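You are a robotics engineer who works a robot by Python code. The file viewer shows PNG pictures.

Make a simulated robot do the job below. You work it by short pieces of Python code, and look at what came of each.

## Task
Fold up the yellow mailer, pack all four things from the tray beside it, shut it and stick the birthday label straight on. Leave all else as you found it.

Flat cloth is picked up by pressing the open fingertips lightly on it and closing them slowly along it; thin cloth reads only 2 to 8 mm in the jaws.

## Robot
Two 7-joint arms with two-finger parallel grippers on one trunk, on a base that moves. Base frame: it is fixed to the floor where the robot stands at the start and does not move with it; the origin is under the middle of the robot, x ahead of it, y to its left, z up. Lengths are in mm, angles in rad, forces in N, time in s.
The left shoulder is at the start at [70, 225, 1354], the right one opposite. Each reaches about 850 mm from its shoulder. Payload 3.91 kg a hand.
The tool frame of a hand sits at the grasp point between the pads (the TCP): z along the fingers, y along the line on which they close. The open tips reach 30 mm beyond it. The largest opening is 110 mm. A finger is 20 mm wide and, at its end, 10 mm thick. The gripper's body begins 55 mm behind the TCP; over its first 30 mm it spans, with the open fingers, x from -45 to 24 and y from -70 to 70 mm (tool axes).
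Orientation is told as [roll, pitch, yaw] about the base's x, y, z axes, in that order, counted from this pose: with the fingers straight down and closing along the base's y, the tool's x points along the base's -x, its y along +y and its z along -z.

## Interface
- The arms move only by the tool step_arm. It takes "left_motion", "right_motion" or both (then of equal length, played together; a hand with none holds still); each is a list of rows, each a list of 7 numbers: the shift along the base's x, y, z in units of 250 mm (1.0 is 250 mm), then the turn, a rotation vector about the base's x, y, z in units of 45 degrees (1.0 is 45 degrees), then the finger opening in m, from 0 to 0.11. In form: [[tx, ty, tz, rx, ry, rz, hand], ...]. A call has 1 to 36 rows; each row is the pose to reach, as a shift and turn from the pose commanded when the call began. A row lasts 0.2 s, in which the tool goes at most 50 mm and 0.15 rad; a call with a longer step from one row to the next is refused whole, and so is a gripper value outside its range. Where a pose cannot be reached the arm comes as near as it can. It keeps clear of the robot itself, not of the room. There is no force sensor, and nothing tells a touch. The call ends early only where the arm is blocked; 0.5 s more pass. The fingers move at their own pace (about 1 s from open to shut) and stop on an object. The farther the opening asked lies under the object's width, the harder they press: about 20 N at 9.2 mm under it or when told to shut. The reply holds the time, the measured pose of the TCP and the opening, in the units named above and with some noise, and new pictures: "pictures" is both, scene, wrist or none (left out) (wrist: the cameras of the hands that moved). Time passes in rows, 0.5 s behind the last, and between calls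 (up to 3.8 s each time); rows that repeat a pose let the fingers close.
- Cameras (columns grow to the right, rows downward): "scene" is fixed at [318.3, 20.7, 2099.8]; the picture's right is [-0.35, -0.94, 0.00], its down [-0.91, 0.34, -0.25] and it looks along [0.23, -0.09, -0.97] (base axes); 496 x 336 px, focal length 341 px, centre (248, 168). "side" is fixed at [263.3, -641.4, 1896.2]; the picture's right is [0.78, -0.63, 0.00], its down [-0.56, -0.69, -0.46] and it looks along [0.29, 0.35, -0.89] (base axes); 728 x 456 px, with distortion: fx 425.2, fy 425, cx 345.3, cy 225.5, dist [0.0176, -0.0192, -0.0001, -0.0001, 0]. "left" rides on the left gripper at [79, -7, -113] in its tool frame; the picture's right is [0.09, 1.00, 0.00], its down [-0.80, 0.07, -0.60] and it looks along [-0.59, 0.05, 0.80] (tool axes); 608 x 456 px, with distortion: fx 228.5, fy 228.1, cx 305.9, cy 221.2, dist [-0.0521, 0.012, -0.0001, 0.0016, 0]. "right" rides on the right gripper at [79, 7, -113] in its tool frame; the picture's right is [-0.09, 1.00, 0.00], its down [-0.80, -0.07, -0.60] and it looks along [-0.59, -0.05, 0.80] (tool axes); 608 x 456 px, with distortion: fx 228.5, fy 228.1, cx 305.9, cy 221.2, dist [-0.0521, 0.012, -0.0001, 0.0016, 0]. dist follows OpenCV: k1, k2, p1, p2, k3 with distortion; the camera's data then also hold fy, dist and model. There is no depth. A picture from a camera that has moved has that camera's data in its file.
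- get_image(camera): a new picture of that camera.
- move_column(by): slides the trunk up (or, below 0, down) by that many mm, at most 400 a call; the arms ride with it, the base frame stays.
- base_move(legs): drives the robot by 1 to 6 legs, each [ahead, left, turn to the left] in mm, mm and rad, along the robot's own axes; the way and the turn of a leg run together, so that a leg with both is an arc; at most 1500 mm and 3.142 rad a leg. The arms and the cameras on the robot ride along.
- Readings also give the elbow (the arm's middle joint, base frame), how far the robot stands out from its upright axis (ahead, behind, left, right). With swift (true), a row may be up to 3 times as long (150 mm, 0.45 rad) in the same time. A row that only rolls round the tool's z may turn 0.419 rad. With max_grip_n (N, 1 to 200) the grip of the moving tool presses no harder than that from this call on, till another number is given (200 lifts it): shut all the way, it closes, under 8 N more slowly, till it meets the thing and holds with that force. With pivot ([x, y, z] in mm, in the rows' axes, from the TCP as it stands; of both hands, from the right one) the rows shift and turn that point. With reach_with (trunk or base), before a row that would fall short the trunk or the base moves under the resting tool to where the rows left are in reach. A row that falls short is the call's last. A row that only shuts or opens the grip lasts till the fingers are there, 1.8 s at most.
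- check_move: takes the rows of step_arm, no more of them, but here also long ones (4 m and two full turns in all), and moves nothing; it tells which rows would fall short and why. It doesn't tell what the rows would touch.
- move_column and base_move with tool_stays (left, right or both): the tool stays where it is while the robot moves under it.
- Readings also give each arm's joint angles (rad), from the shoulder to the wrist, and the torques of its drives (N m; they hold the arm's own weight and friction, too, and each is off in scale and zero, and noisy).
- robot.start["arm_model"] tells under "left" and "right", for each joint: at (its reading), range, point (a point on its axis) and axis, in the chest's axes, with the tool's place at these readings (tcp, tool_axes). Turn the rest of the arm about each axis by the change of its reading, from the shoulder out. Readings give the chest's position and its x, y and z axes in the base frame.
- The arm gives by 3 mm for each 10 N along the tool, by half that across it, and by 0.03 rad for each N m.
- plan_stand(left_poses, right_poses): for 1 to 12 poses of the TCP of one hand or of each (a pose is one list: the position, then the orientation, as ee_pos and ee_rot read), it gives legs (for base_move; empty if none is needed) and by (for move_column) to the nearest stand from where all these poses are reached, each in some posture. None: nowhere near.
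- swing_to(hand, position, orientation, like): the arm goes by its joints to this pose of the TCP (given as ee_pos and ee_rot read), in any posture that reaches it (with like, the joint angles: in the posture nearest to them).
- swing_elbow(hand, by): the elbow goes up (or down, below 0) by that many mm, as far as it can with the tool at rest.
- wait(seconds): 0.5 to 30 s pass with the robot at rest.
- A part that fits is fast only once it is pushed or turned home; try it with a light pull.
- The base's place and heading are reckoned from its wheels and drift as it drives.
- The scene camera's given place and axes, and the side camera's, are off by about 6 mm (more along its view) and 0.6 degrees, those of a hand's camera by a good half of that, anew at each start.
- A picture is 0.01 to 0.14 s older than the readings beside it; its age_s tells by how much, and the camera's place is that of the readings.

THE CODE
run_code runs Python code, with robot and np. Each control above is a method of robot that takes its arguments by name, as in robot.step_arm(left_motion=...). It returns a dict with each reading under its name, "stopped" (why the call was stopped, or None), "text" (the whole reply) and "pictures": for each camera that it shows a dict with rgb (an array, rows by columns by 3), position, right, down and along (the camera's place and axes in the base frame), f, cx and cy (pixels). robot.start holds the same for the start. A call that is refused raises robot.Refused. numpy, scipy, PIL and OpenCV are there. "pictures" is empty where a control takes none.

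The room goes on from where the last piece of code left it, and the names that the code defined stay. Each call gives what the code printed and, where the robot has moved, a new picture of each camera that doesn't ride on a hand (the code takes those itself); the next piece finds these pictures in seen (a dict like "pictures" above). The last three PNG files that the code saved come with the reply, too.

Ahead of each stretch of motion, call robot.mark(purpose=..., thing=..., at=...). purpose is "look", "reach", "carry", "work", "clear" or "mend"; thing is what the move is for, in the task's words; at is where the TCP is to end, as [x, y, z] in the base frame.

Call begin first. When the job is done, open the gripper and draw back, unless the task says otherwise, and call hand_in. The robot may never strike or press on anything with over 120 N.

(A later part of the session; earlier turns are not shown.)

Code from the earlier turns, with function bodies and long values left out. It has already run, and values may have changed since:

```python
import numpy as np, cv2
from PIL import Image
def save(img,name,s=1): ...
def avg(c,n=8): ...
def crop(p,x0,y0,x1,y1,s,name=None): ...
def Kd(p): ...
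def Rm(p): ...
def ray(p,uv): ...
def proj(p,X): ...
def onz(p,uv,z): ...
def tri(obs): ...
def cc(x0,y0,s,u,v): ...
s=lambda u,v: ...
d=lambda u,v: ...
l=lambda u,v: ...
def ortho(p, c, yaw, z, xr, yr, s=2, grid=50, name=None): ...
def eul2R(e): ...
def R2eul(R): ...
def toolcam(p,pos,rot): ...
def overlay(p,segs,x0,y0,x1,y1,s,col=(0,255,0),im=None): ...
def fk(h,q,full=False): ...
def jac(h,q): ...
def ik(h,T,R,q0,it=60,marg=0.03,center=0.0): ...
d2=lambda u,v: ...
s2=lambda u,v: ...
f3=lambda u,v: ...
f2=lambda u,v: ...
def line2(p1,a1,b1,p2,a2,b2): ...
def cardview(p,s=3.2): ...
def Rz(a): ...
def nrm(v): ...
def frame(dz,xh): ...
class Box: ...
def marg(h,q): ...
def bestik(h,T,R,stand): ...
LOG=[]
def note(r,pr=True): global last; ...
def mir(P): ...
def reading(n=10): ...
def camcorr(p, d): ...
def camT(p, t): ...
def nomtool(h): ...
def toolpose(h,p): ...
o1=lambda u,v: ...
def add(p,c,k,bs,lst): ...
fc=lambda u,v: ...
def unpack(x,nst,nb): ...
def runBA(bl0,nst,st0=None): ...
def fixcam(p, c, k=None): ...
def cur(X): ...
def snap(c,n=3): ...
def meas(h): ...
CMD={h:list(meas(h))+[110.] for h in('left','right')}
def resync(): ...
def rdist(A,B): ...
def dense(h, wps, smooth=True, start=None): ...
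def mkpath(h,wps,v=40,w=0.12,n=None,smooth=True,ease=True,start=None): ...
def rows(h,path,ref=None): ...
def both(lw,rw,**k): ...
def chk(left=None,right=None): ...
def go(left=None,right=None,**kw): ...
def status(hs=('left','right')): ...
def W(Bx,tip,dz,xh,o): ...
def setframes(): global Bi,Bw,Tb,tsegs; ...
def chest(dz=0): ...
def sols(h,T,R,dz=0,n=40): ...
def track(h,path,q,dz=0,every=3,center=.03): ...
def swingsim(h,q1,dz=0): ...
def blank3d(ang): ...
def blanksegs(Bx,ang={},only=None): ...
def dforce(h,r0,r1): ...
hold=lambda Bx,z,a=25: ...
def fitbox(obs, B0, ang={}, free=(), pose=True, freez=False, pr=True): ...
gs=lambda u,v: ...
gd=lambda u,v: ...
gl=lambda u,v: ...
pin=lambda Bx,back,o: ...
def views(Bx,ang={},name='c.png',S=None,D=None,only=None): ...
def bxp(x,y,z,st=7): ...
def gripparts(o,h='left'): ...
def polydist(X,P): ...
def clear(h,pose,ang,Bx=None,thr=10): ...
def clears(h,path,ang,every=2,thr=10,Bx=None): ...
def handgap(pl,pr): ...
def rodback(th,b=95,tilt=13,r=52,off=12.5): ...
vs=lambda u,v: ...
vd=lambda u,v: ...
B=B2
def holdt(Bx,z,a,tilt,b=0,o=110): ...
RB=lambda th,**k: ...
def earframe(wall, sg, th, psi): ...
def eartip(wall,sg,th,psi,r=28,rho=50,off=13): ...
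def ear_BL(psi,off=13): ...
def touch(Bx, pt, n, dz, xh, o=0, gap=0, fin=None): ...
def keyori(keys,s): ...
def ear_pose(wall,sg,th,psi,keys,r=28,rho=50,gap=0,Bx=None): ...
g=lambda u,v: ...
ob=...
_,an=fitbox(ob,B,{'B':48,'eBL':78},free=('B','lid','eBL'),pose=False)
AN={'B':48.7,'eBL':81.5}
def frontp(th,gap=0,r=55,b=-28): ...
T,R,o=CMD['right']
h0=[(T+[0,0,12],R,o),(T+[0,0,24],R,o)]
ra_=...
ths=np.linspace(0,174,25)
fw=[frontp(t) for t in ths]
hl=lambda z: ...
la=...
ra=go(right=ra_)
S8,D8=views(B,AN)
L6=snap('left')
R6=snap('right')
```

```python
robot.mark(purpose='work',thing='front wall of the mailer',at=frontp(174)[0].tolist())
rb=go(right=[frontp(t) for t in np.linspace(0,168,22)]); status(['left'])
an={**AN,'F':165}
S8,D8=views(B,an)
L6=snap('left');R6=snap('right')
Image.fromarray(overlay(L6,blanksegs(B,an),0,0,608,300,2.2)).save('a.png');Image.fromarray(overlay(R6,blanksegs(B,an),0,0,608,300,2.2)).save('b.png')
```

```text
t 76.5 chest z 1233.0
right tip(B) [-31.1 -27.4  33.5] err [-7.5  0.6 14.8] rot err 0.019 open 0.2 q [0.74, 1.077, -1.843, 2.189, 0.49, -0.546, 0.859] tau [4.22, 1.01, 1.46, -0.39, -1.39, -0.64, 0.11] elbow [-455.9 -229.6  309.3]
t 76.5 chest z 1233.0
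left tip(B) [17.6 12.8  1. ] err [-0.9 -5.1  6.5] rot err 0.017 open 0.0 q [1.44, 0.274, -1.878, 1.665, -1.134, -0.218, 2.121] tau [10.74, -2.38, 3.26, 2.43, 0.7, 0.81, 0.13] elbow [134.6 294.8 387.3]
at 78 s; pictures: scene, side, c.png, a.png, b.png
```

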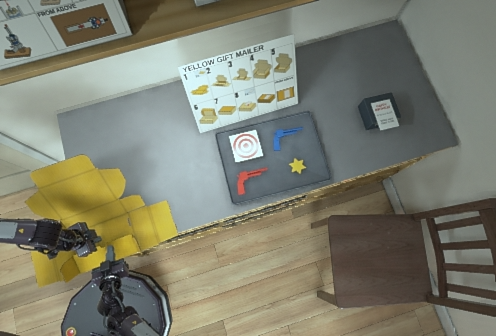

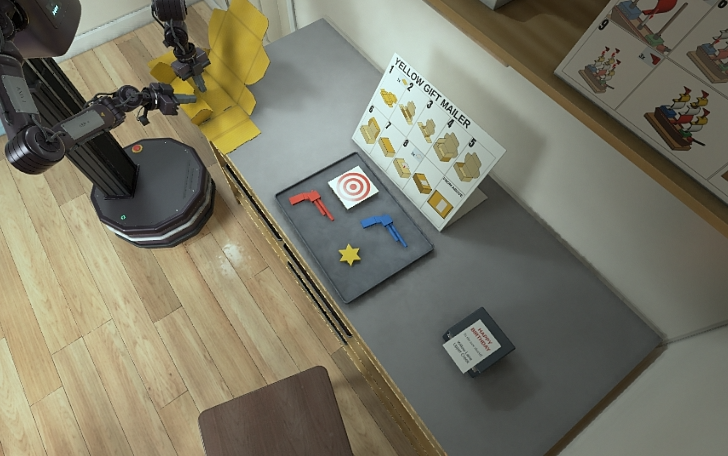

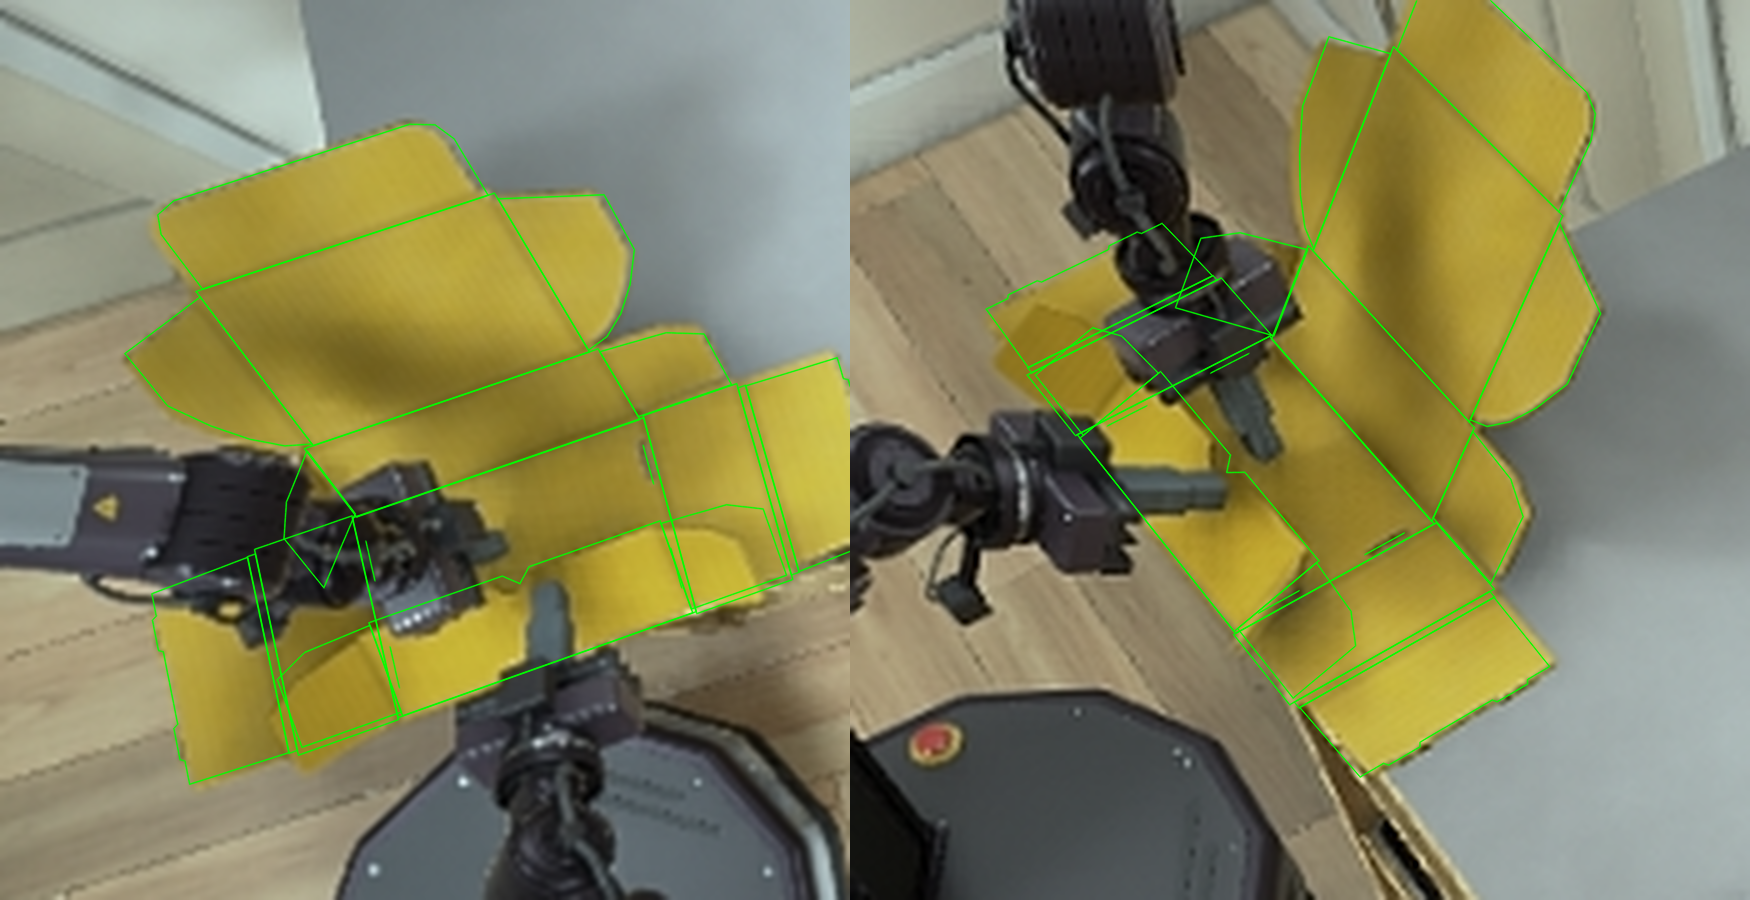

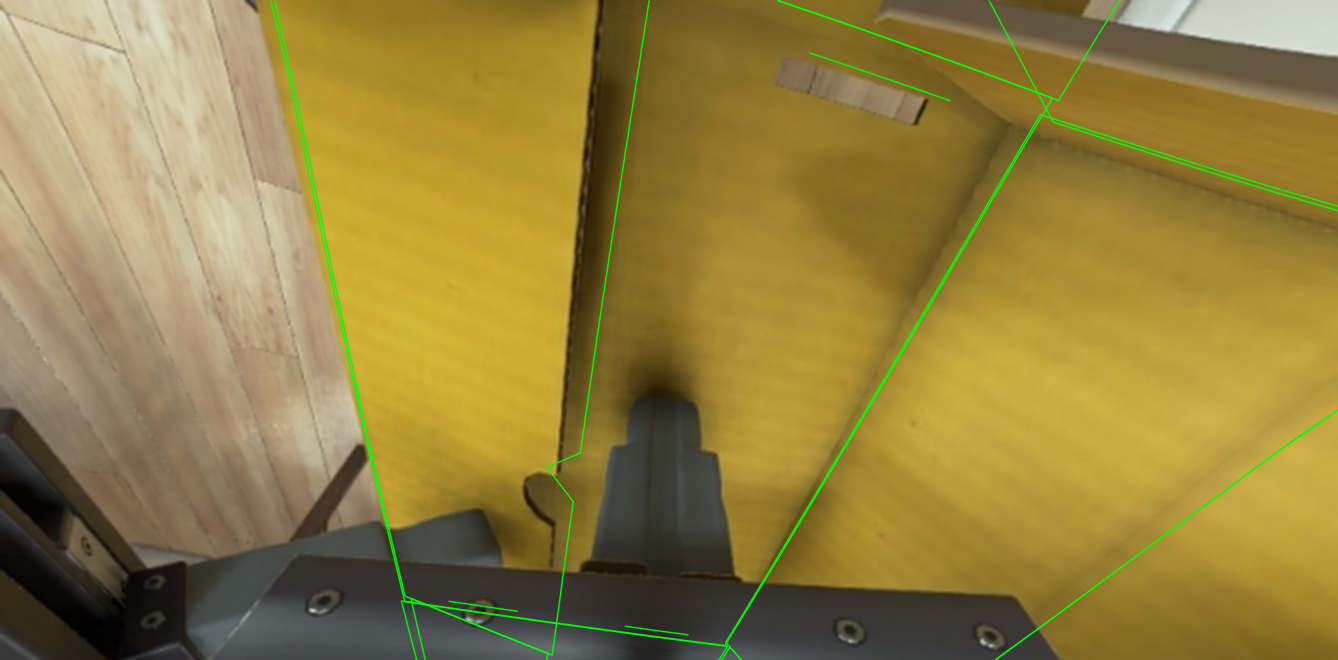

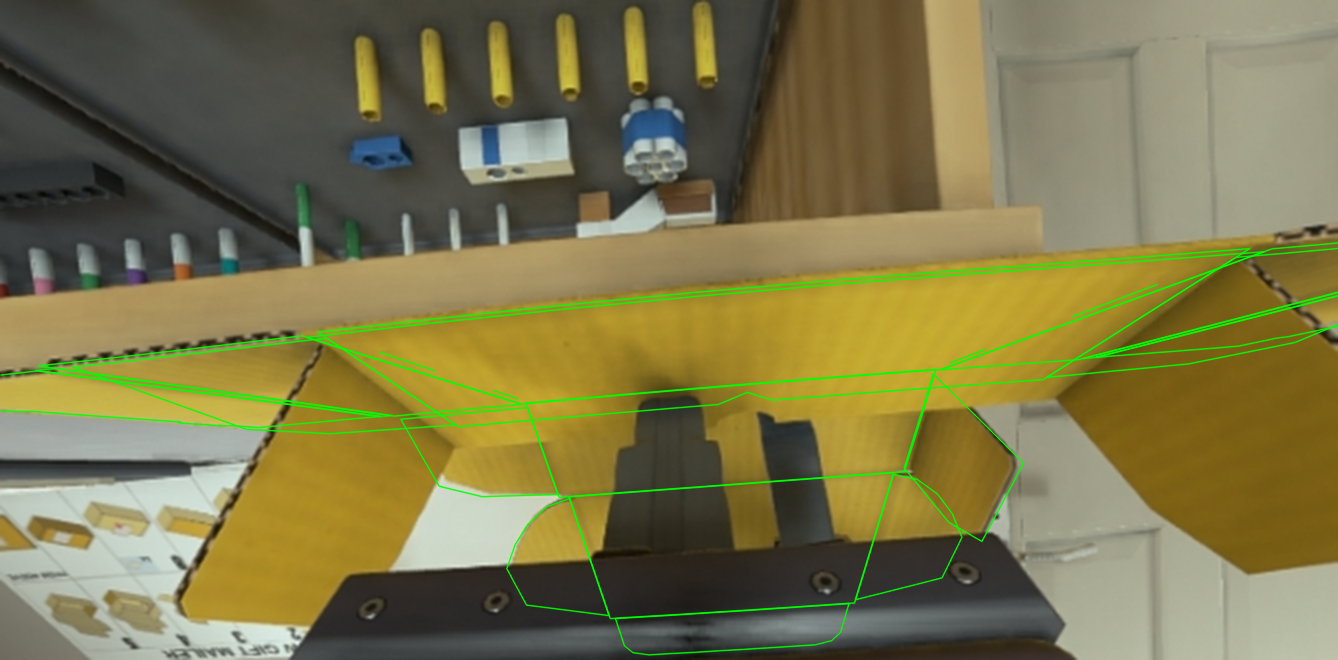

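```python
g=lambda u,v:cc(0,0,2.2,u,v)
ob=[(L6,'base',(25,106.3),g(787,72)),(L6,'base',(56,106.3),g(922,112)),(L6,'F',(-148.5,10),g(559,473)),(L6,'F',(-139,0),g(525,493)),(L6,'F',((-148.5,10),(-148.5,109)),g(600,5)),(R6,'F',(-148.5,-109,-2.2),g(452,448)),(R6,'F',(-148.5,109,-2.2),g(1060,397)),(R6,'eFR',(-79,-182),g(180,612)),(R6,'eFL',(-131.5,182),g(1248,574)),(R6,'eFL',(-143.5,158),g(1150,508)),(S8,'eFL',(-79,182),vs(305,772)),(D8,'eFL',(-79,182),vd(993,362)),
(S8,'iL',(-71,263.3),vs(192,787)),(S8,'iR',(71,-263.3),vs(833,351)),(D8,'iR',(71,-263.3),vd(1556,661)),(D8,'iR',(-71,-263.3),vd(1366,774))]
B3,an=fitbox(ob,B,{**AN,'F':153,'eFL':-35,'eFR':-35},free=('F','eFL','eFR'))
print(dforce('right',ra,rb))
```

```text
c [532.1 481.5 802.8] yaw 0.14 in Tb [ 44.3 -85.    2.5] 3.26 {'B': 48.7, 'eBL': 81.5, 'F': 160.1, 'eFL': -66.3, 'eFR': -76.3} res [ 2.9  0.5  1.   2.4  1.1  2.6  6.9 12.2  0.6  1.5  5.6  0.2  1.5  1.1  0.9  1. ]
[ 30.    3.6 -31. ]
at 78 s; pictures: none, as the robot has not moved
```

```python
robot.mark(purpose='clear',thing='front wall of the mailer',at=frontp(60)[0].tolist())
rc=go(right=[frontp(t) for t in np.linspace(168,58,14)[1:]]); status(['left'])
an={**AN,'F':80}
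S8,D8=views(B3,an)
L6=snap('left');R6=snap('right')
Image.fromarray(overlay(L6,blanksegs(B3,an),0,0,608,300,2.2)).save('a.png');Image.fromarray(overlay(R6,blanksegs(B3,an),0,0,608,300,2.2)).save('b.png')
```

```text
t 81.1 chest z 1233.6
right tip(B) [-113.   -28.7   43. ] err [-0.3 -0.7  2.2] rot err 0.003 open 0.2 q [0.511, 1.199, -2.009, 2.176, 0.963, -0.072, 0.609] tau [3.57, 5.79, 2.3, 7.23, 1.21, 0.63, 0.13] elbow [-504.6 -215.3  318.9]
t 81.1 chest z 1233.6
left tip(B) [16.9 12.5  1.6] err [-1.4 -5.5  7.1] rot err 0.011 open 0.0 q [1.44, 0.272, -1.876, 1.669, -1.136, -0.215, 2.126] tau [12.05, -1.64, 2.74, 1.08, 0.56, 0.14, 0.01] elbow [135.7 290.5 387.3]
at 81 s; pictures: scene, side, c.png, a.png, b.png
```

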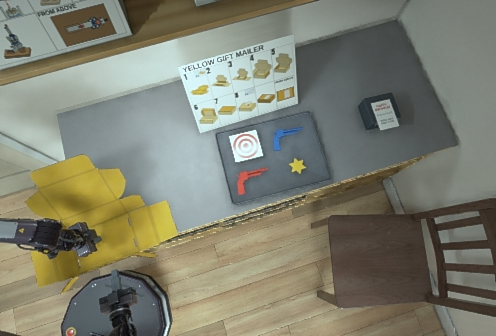

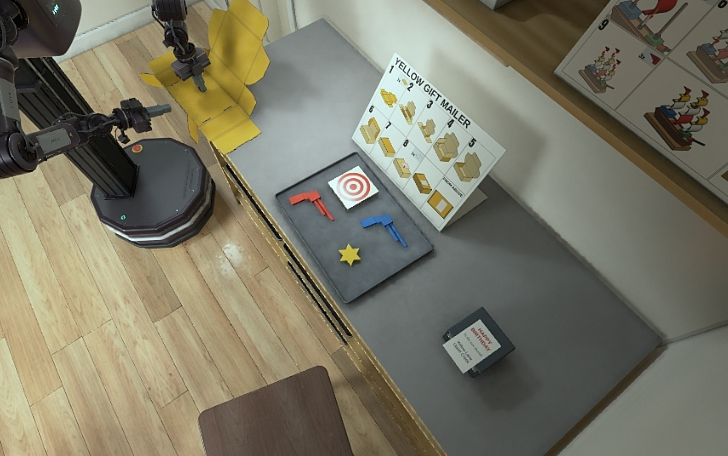

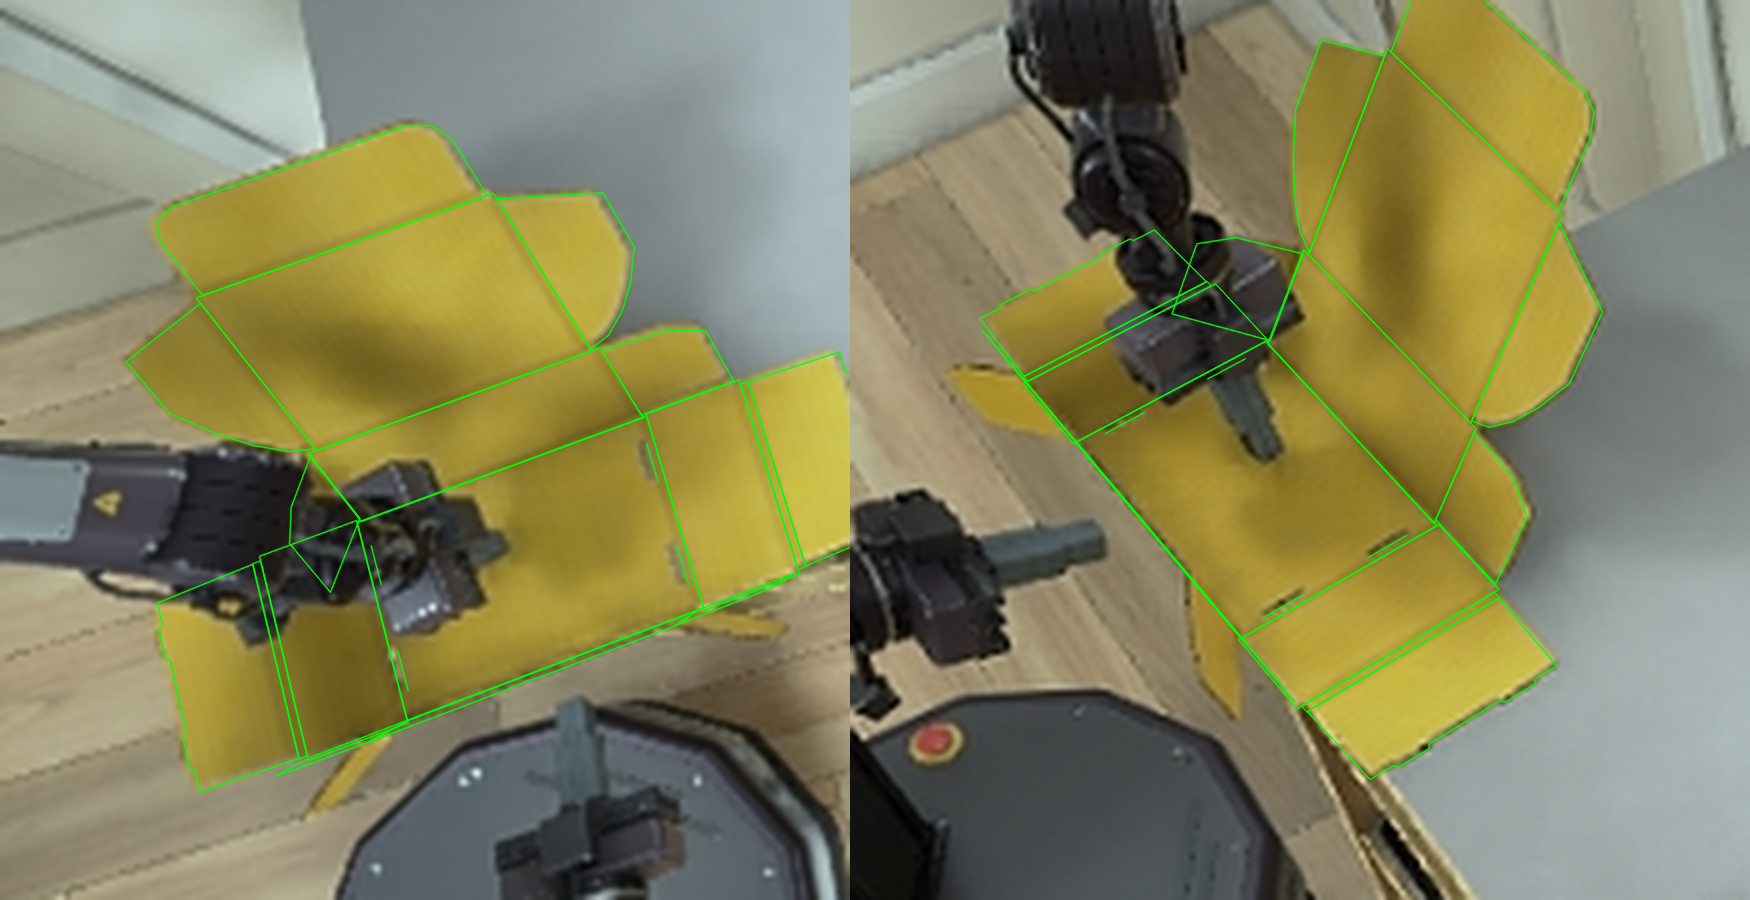

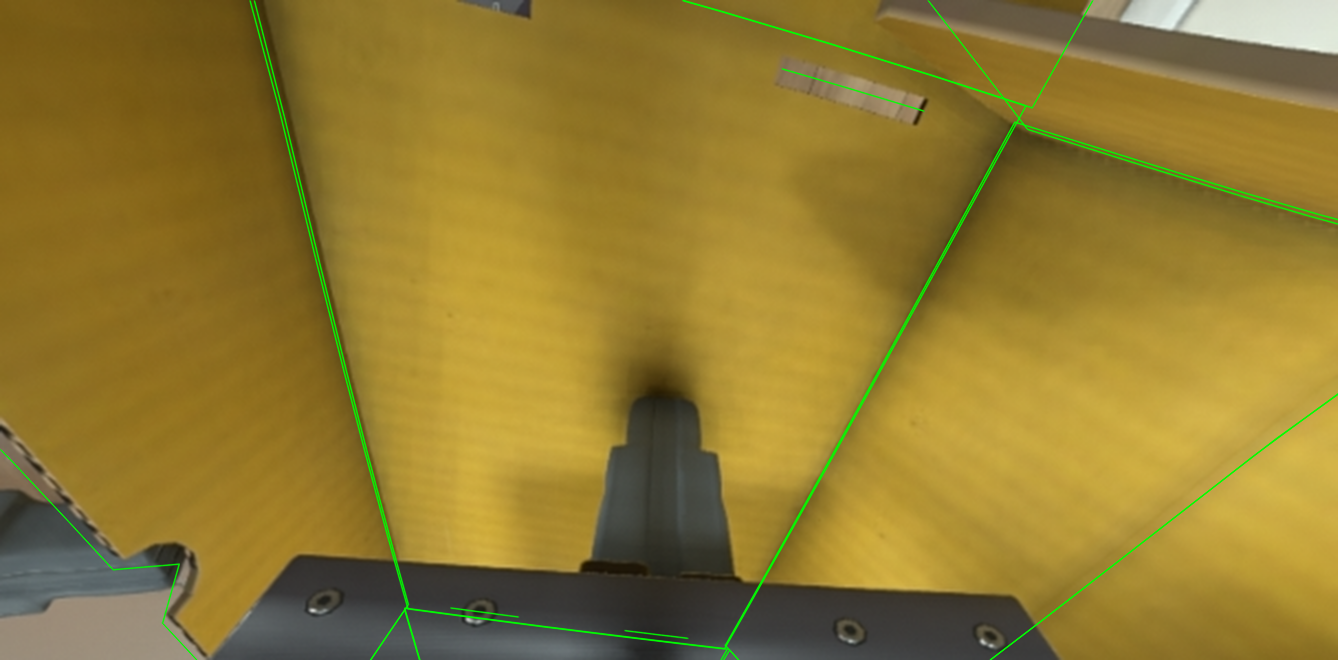

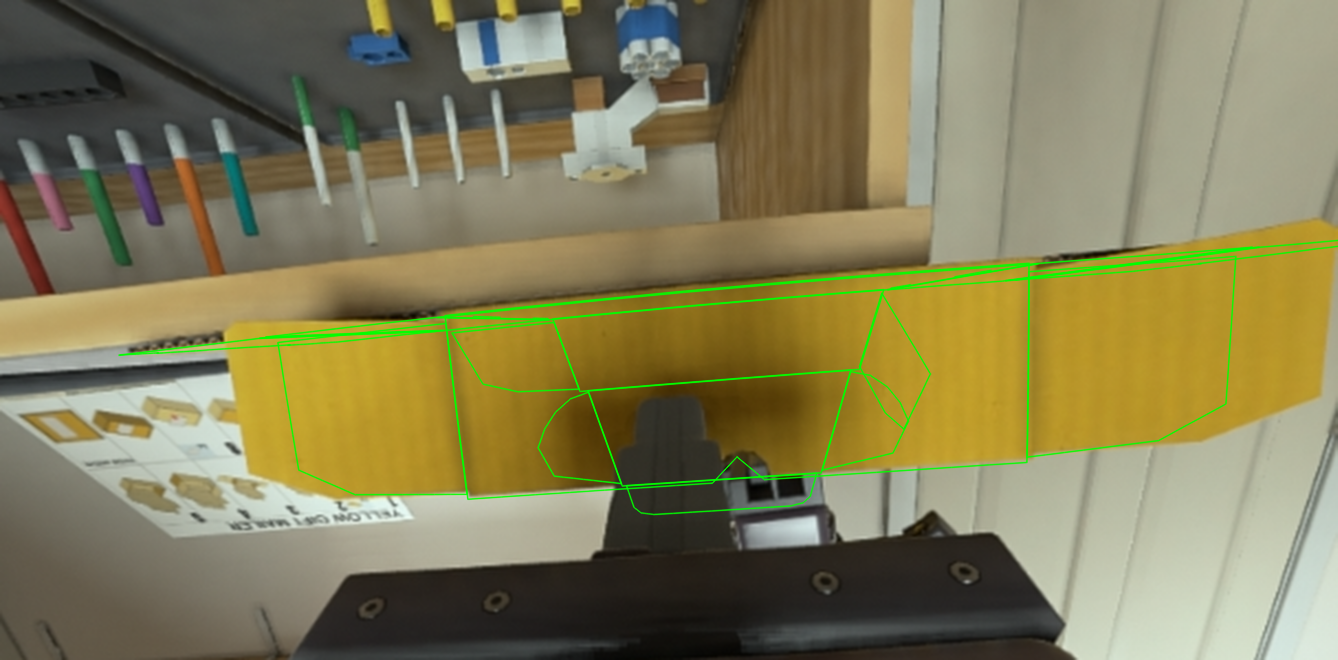

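```python
ob=[(L6,'base',(25,106.3),g(786,72)),(L6,'base',(56,106.3),g(922,112)),(L6,'F',(-148.5,10),g(125,557)),(L6,'F',((-148.5,10),(-148.5,109)),g(5,425)),(R6,'F',(-148.5,-109,-2.2),g(467,494)),(R6,'F',(-148.5,109,-2.2),g(1030,458)),(R6,'eFR',(-79,-182,-2.2),g(224,325)),(R6,'eFR',(-131.5,-182,-2.2),g(248,474)),(R6,'eFL',(-131.5,182,-2.2),g(1321,397)),(R6,'eFL',(-143.5,158,-2.2),g(1203,440)),(S8,'eFL',(-131.5,182),vs(306,820)),(D8,'eFL',(-131.5,182),vd(950,370)),(D8,'eFR',(-79,-182),vd(1239,718)),
(S8,'iL',(-71,263.3),vs(196,789)),(S8,'iR',(71,-263.3),vs(833,351)),(D8,'iR',(71,-263.3),vd(1556,661)),(D8,'iR',(-71,-263.3),vd(1366,774))]
B3,AN=fitbox(ob,B3,{**AN,'F':82,'eFL':-30,'eFR':-30},free=('F','eFL','eFR'))
B=B3
Image.fromarray(overlay(R6,blanksegs(B3,AN),0,0,608,300,2.2)).save('b.png')
Rc,pc=chest()
for h in('left','right'): print(h,'shoulder',B.l(pc+Rc@fk(h,last[h+'_joint angles'],True)[2][1]))
print(B.l(pc))
```

```text
c [534.1 481.7 802.8] yaw 0.19 in Tb [ 46.3 -84.8   2.5] 3.31 {'B': 48.7, 'eBL': 81.5, 'F': 79.5, 'eFL': -31.3, 'eFR': -25.3} res [2.3 4.7 5.8 2.6 1.8 1.5 0.5 0.9 1.8 1.9 0.1 0.9 2.8 0.5 0.9 0.6 1.3]
left shoulder [-126.8  417.7  430.6]
right shoulder [-392.8   54.8  431.4]
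[-316.1  273.2  430.8]
at 81 s; pictures: b.png
```

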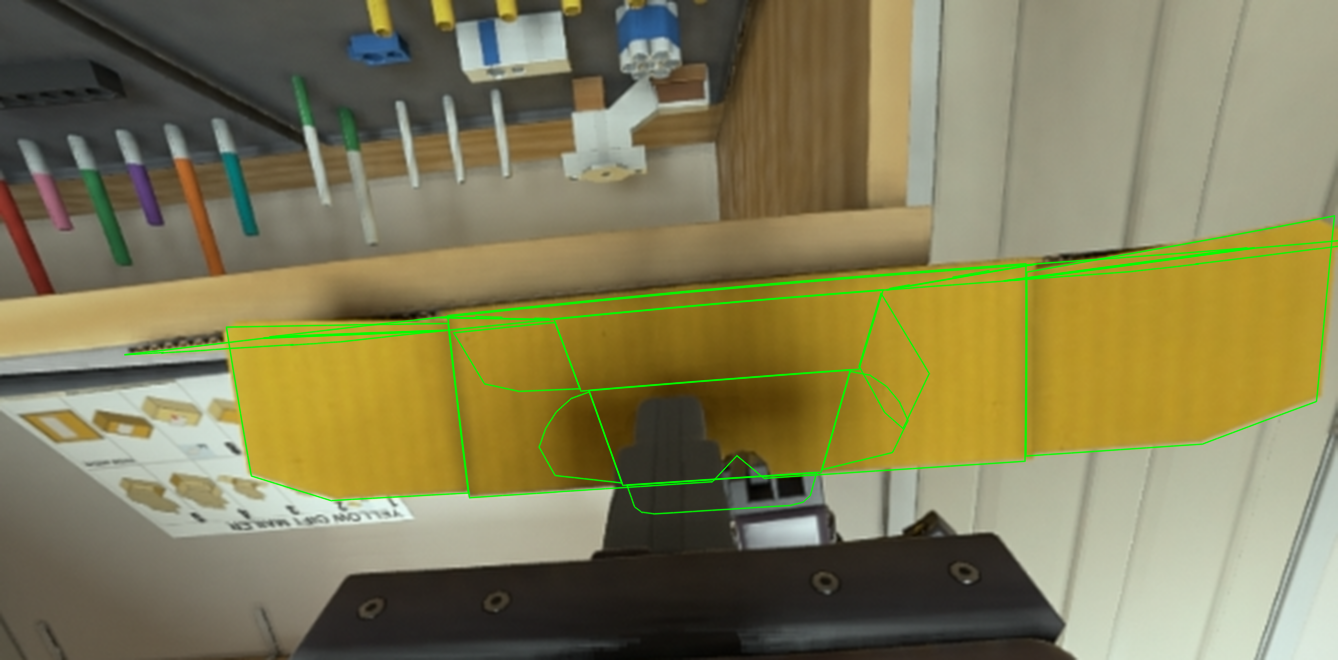

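```python
B=Box((533.4,481.6),B3.yaw,802.8); AN['F']=80.5
def forkear(sg,psi,th=81,rho=44,r=20,back=0,lean=0,o=None):
    f,x,e,n=earframe('F',sg,th,psi); f=f+[0,0,-.6]; _,_,_,m=earframe('F',sg,th,psi/2); gam=np.radians(180-psi)/2
    op=2*(rho*np.sin(gam)+1.1*np.cos(gam)); c=f+r*x+(rho*np.cos(gam)-1.1*np.sin(gam)-10-back)*m
    return W(B,c,-x+lean*m,-m,op if o is None else o)
def forkpath(sg,pe=172):
    ps=np.r_[np.linspace(0,pe,18)]
    return ps,[forkear(sg,p,lean=np.interp(p,[0,90],[.2,0])) for p in ps]
ps,fk1=forkpath(-1)
en=mkpath('right',[forkear(-1,0,back=38,lean=.3)],v=30,w=.13)+[forkear(-1,0,back=k,lean=.2+k/380) for k in(28,18,9)]
clears('right',en[:-3],AN,every=2,thr=8); clears('right',fk1,lambda i:{**AN,'eFR':ps[i]},every=4); print([round(handgap(CMD['left'],p)) for p in fk1[::3]],len(en))
chk(right=en+fk1); track('right',en+fk1,last['right_joint angles'],every=4);
```

```text
right 0 [ -90.1 -109.    16.9] {'fin+:F': 2, 'fin-:eFR': 2}
right 4 [ -75.2 -107.6   19.3] {'fin+:F': 2, 'fin-:eFR': 2}
right 8 [-65.8 -97.5  20.8] {'fin+:F': 2, 'fin-:eFR': 2}
right 12 [-65.7 -84.7  20.8] {'fin+:F': 1, 'fin-:eFR': 2}
right 16 [-74.  -76.1  19.5] {'fin+:F': 1, 'fin-:eFR': 2}
right 17 [-76.8 -75.3  19. ] {'fin+:F': 1, 'fin+:eFR': 5, 'fin-:F': 5, 'fin-:eFR': 2}
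[80, 81, 67, 51, 44, 41] 11
every row is in reach
right 0 [0.43, 1.26, -1.85, 2.2, 0.83, -0.11, 0.64] err 0.0 marg 0.31 elbow [-525.3 -195.   330.3] w5 [-388.3  -28.1  143. ] w6 [-316.7  -24.6  121.1]
right 4 [0.44, 1.44, -1.37, 2.31, -0.04, -0.48, 1.08] err 0.0 marg 0.20 elbow [-543.2 -200.   380.7] w5 [-322.4 -107.7  224.5] w6 [-265.9  -78.   185.1]
right 8 [0.57, 1.27, -1.1, 2.21, -0.82, -0.52, 1.49] err 0.0 marg 0.31 elbow [-505.6 -210.3  346.8] w5 [-237.6 -146.3  271.2] w6 [-208.3 -109.   213.1]
right 12 [0.71, 1.07, -1.09, 2.08, -1.11, -0.51, 1.56] err 0.0 marg 0.35 elbow [-452.8 -216.6  317.5] w5 [-176.3 -150.7  287.7] w6 [-157.9 -113.   225.5]
right 16 [0.93, 0.96, -1.25, 1.98, -1.24, -0.43, 1.34] err 0.0 marg 0.22 elbow [-406.4 -226.   325.1] w5 [-132.9 -147.2  300.1] w6 [-123.5 -113.9  233.5]
right 20 [1.15, 0.85, -1.48, 1.94, -1.3, -0.4, 1.15] err 0.0 marg 0.17 elbow [-360.5 -231.7  346.1] w5 [ -99.6 -121.5  308.1] w6 [-99.2 -94.3 238.2]
right 24 [1.24, 0.84, -1.61, 1.98, -1.25, -0.38, 0.86] err 0.0 marg 0.22 elbow [-350.9 -234.7  361.8] w5 [-100.8 -107.1  308.5] w6 [-101.5  -81.9  237.9]
right 28 [1.28, 0.85, -1.66, 2.02, -1.22, -0.38, 0.53] err 0.0 marg 0.25 elbow [-353.4 -236.5  368.1] w5 [-109.7 -100.3  307. ] w6 [-111.2  -75.3  236.3]
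at 81 s; pictures: scene, side
```

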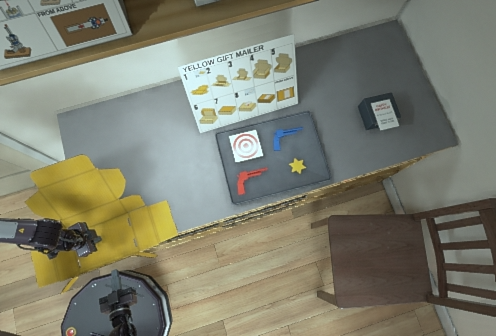

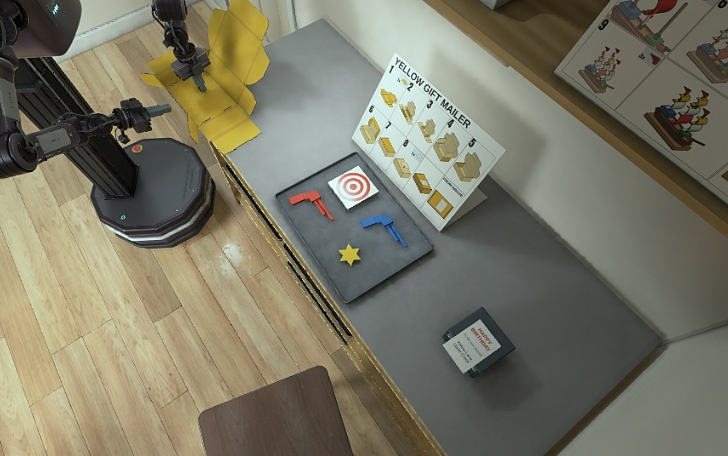

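```python
def gripfix(h,path,lead=1,o0=None):
    os_=[p[2] for p in path]; os_=os_[lead:]+[os_[-1]]*lead; cur_=CMD[h][2] if o0 is None else o0; out=[]
    for i,(p,o) in enumerate(zip(path,os_)):
        if abs(o-cur_)>=3.3 and (abs(o-os_[-1])>=3.3 or o==os_[-1]): cur_=o
        out.append((p[0],p[1],cur_))
    return out
robot.mark(purpose='work',thing='right front ear of the mailer',at=fk1[-1][0].tolist())
go(right=gripfix('right',en+fk1[:6]))
an={**AN,'eFR':ps[5]}
S8,D8=views(B,an); R6=snap('right')
Image.fromarray(overlay(R6,blanksegs(B,an),0,0,608,300,2.2)).save('b.png')
```

```text
t 85.0 chest z 1232.6
right tip(B) [ -72.  -105.    21.6] err [0.2 0.5 1.8] rot err 0.006 open 80.1 q [1.257, 0.981, -1.637, 2.025, -1.1, -0.342, 1.433] tau [12.92, 0.94, 7.76, 3.4, 0.9, -0.14, 0.05] elbow [-391.7 -242.4  371.6]
at 85 s; pictures: scene, side, c.png, b.png
```

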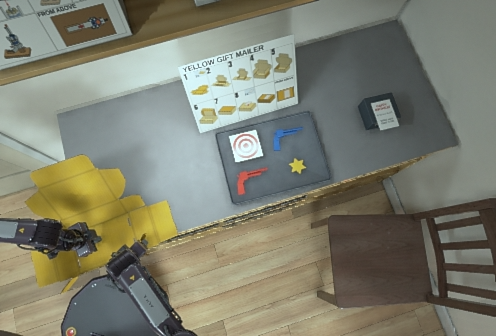

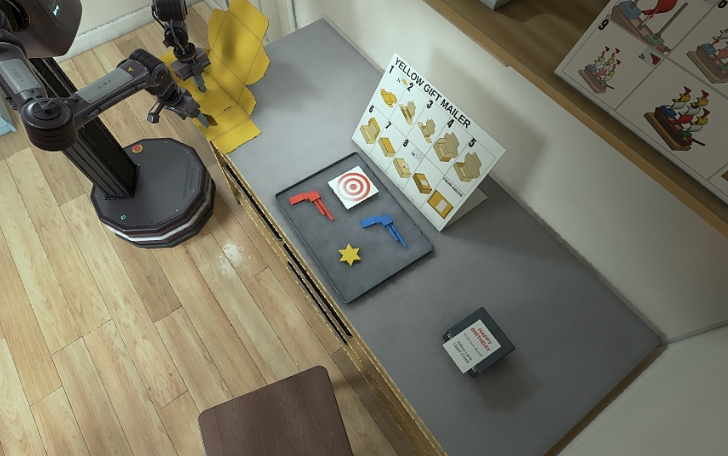

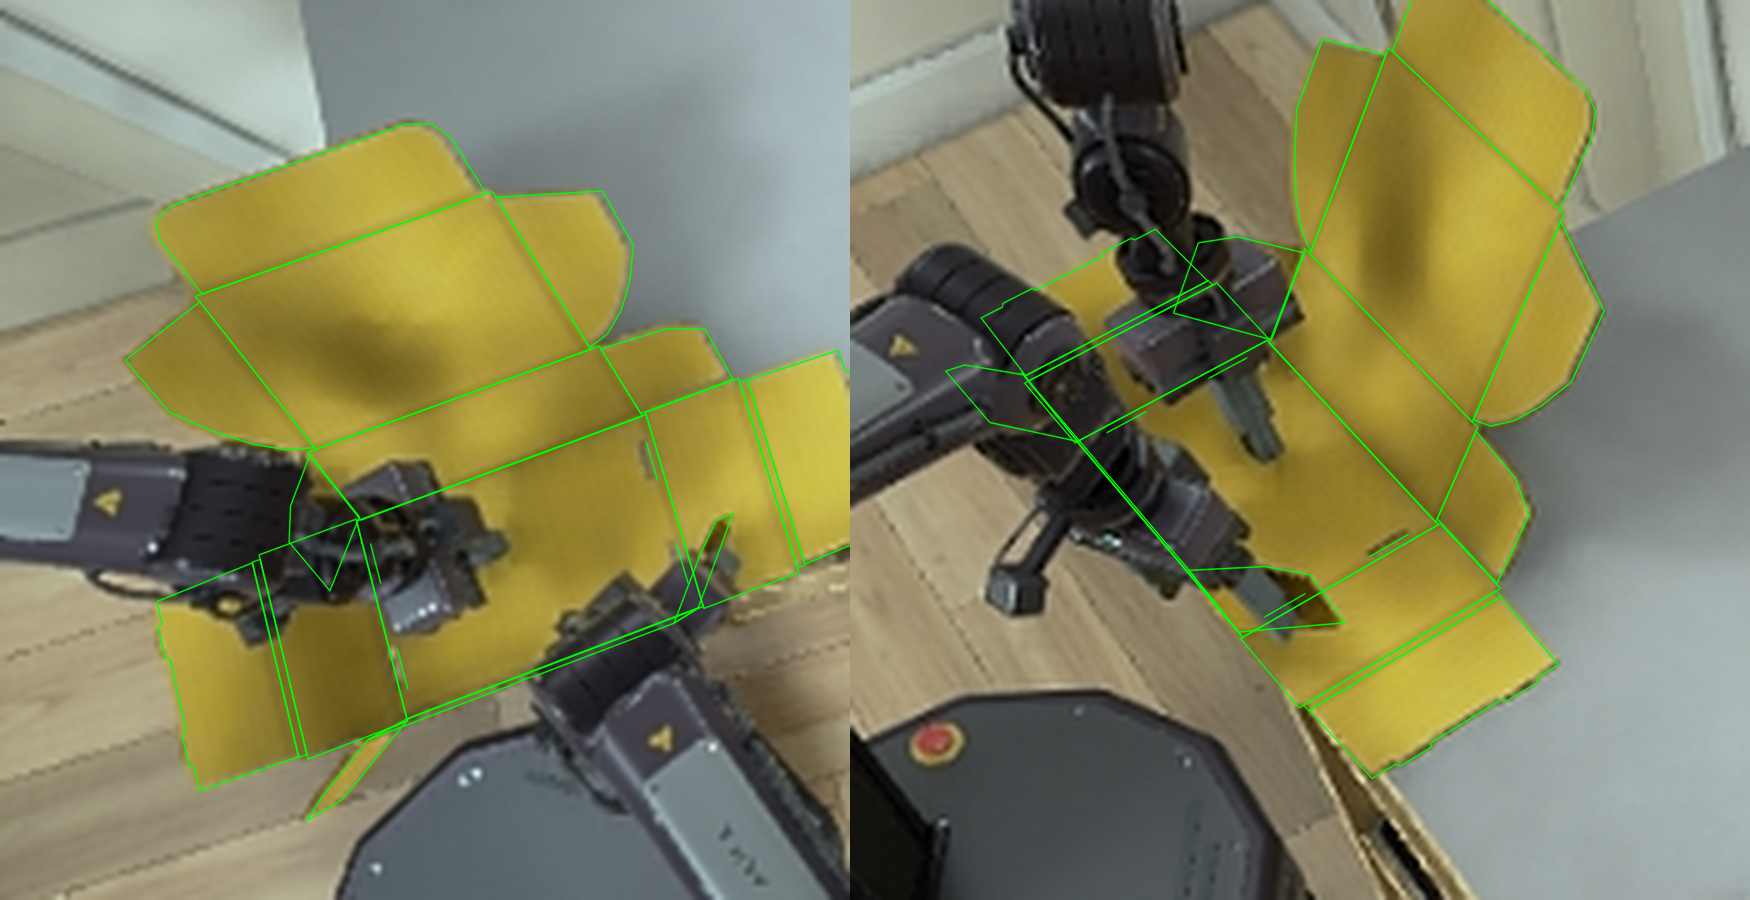

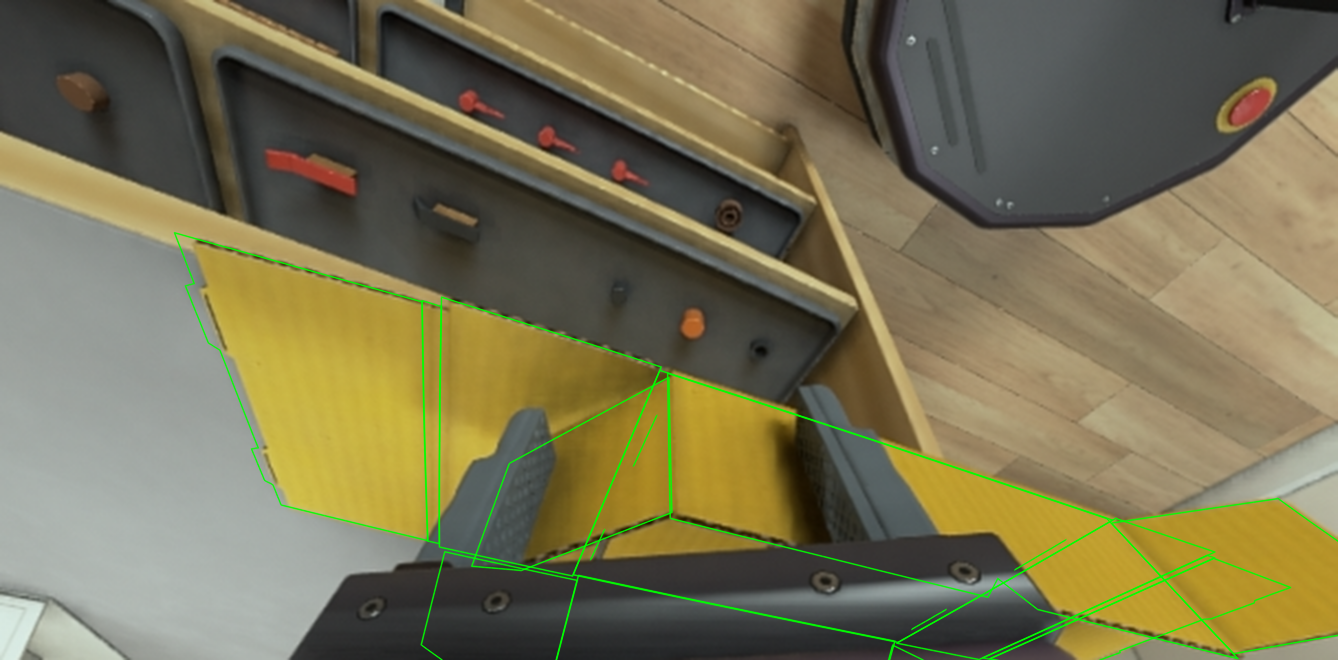

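```python
p=gripfix('right',[forkear(-1,x,lean=np.interp(x,[0,90],[.2,0])) for x in np.linspace(60,176,12)])
go(right=p+[p[-1]]*2)
robot.mark(purpose='clear',thing='right front ear of the mailer',at=forkear(-1,65)[0].tolist())
go(right=gripfix('right',[forkear(-1,x,lean=0) for x in np.linspace(160,62,8)]))
an={**AN,'eFR':85}
S8,D8=views(B,an); R6=snap('right')
Image.fromarray(overlay(R6,blanksegs(B,an),0,0,608,300,2.2)).save('b.png')
```

```text
t 88.1 chest z 1234.9
right tip(B) [-78.2 -75.8  20.6] err [-0.3 -0.6  1.8] rot err 0.005 open 8.2 q [1.375, 0.838, -1.777, 2.049, -1.175, -0.363, 0.546] tau [13.79, -0.17, 7.33, 3.6, 0.26, 0.34, 0.07] elbow [-344.2 -240.8  388. ]
t 90.1 chest z 1232.2
right tip(B) [ -71.6 -102.4   21.1] err [-2.4  0.6  0.9] rot err 0.004 open 76.1 q [1.302, 0.88, -1.662, 1.981, -1.211, -0.342, 1.435] tau [13.53, 1.12, 7.18, 3.2, 0.47, -0.19, 0.12] elbow [-362.7 -240.7  373.3]
at 90 s; pictures: scene, side, c.png, b.png
```

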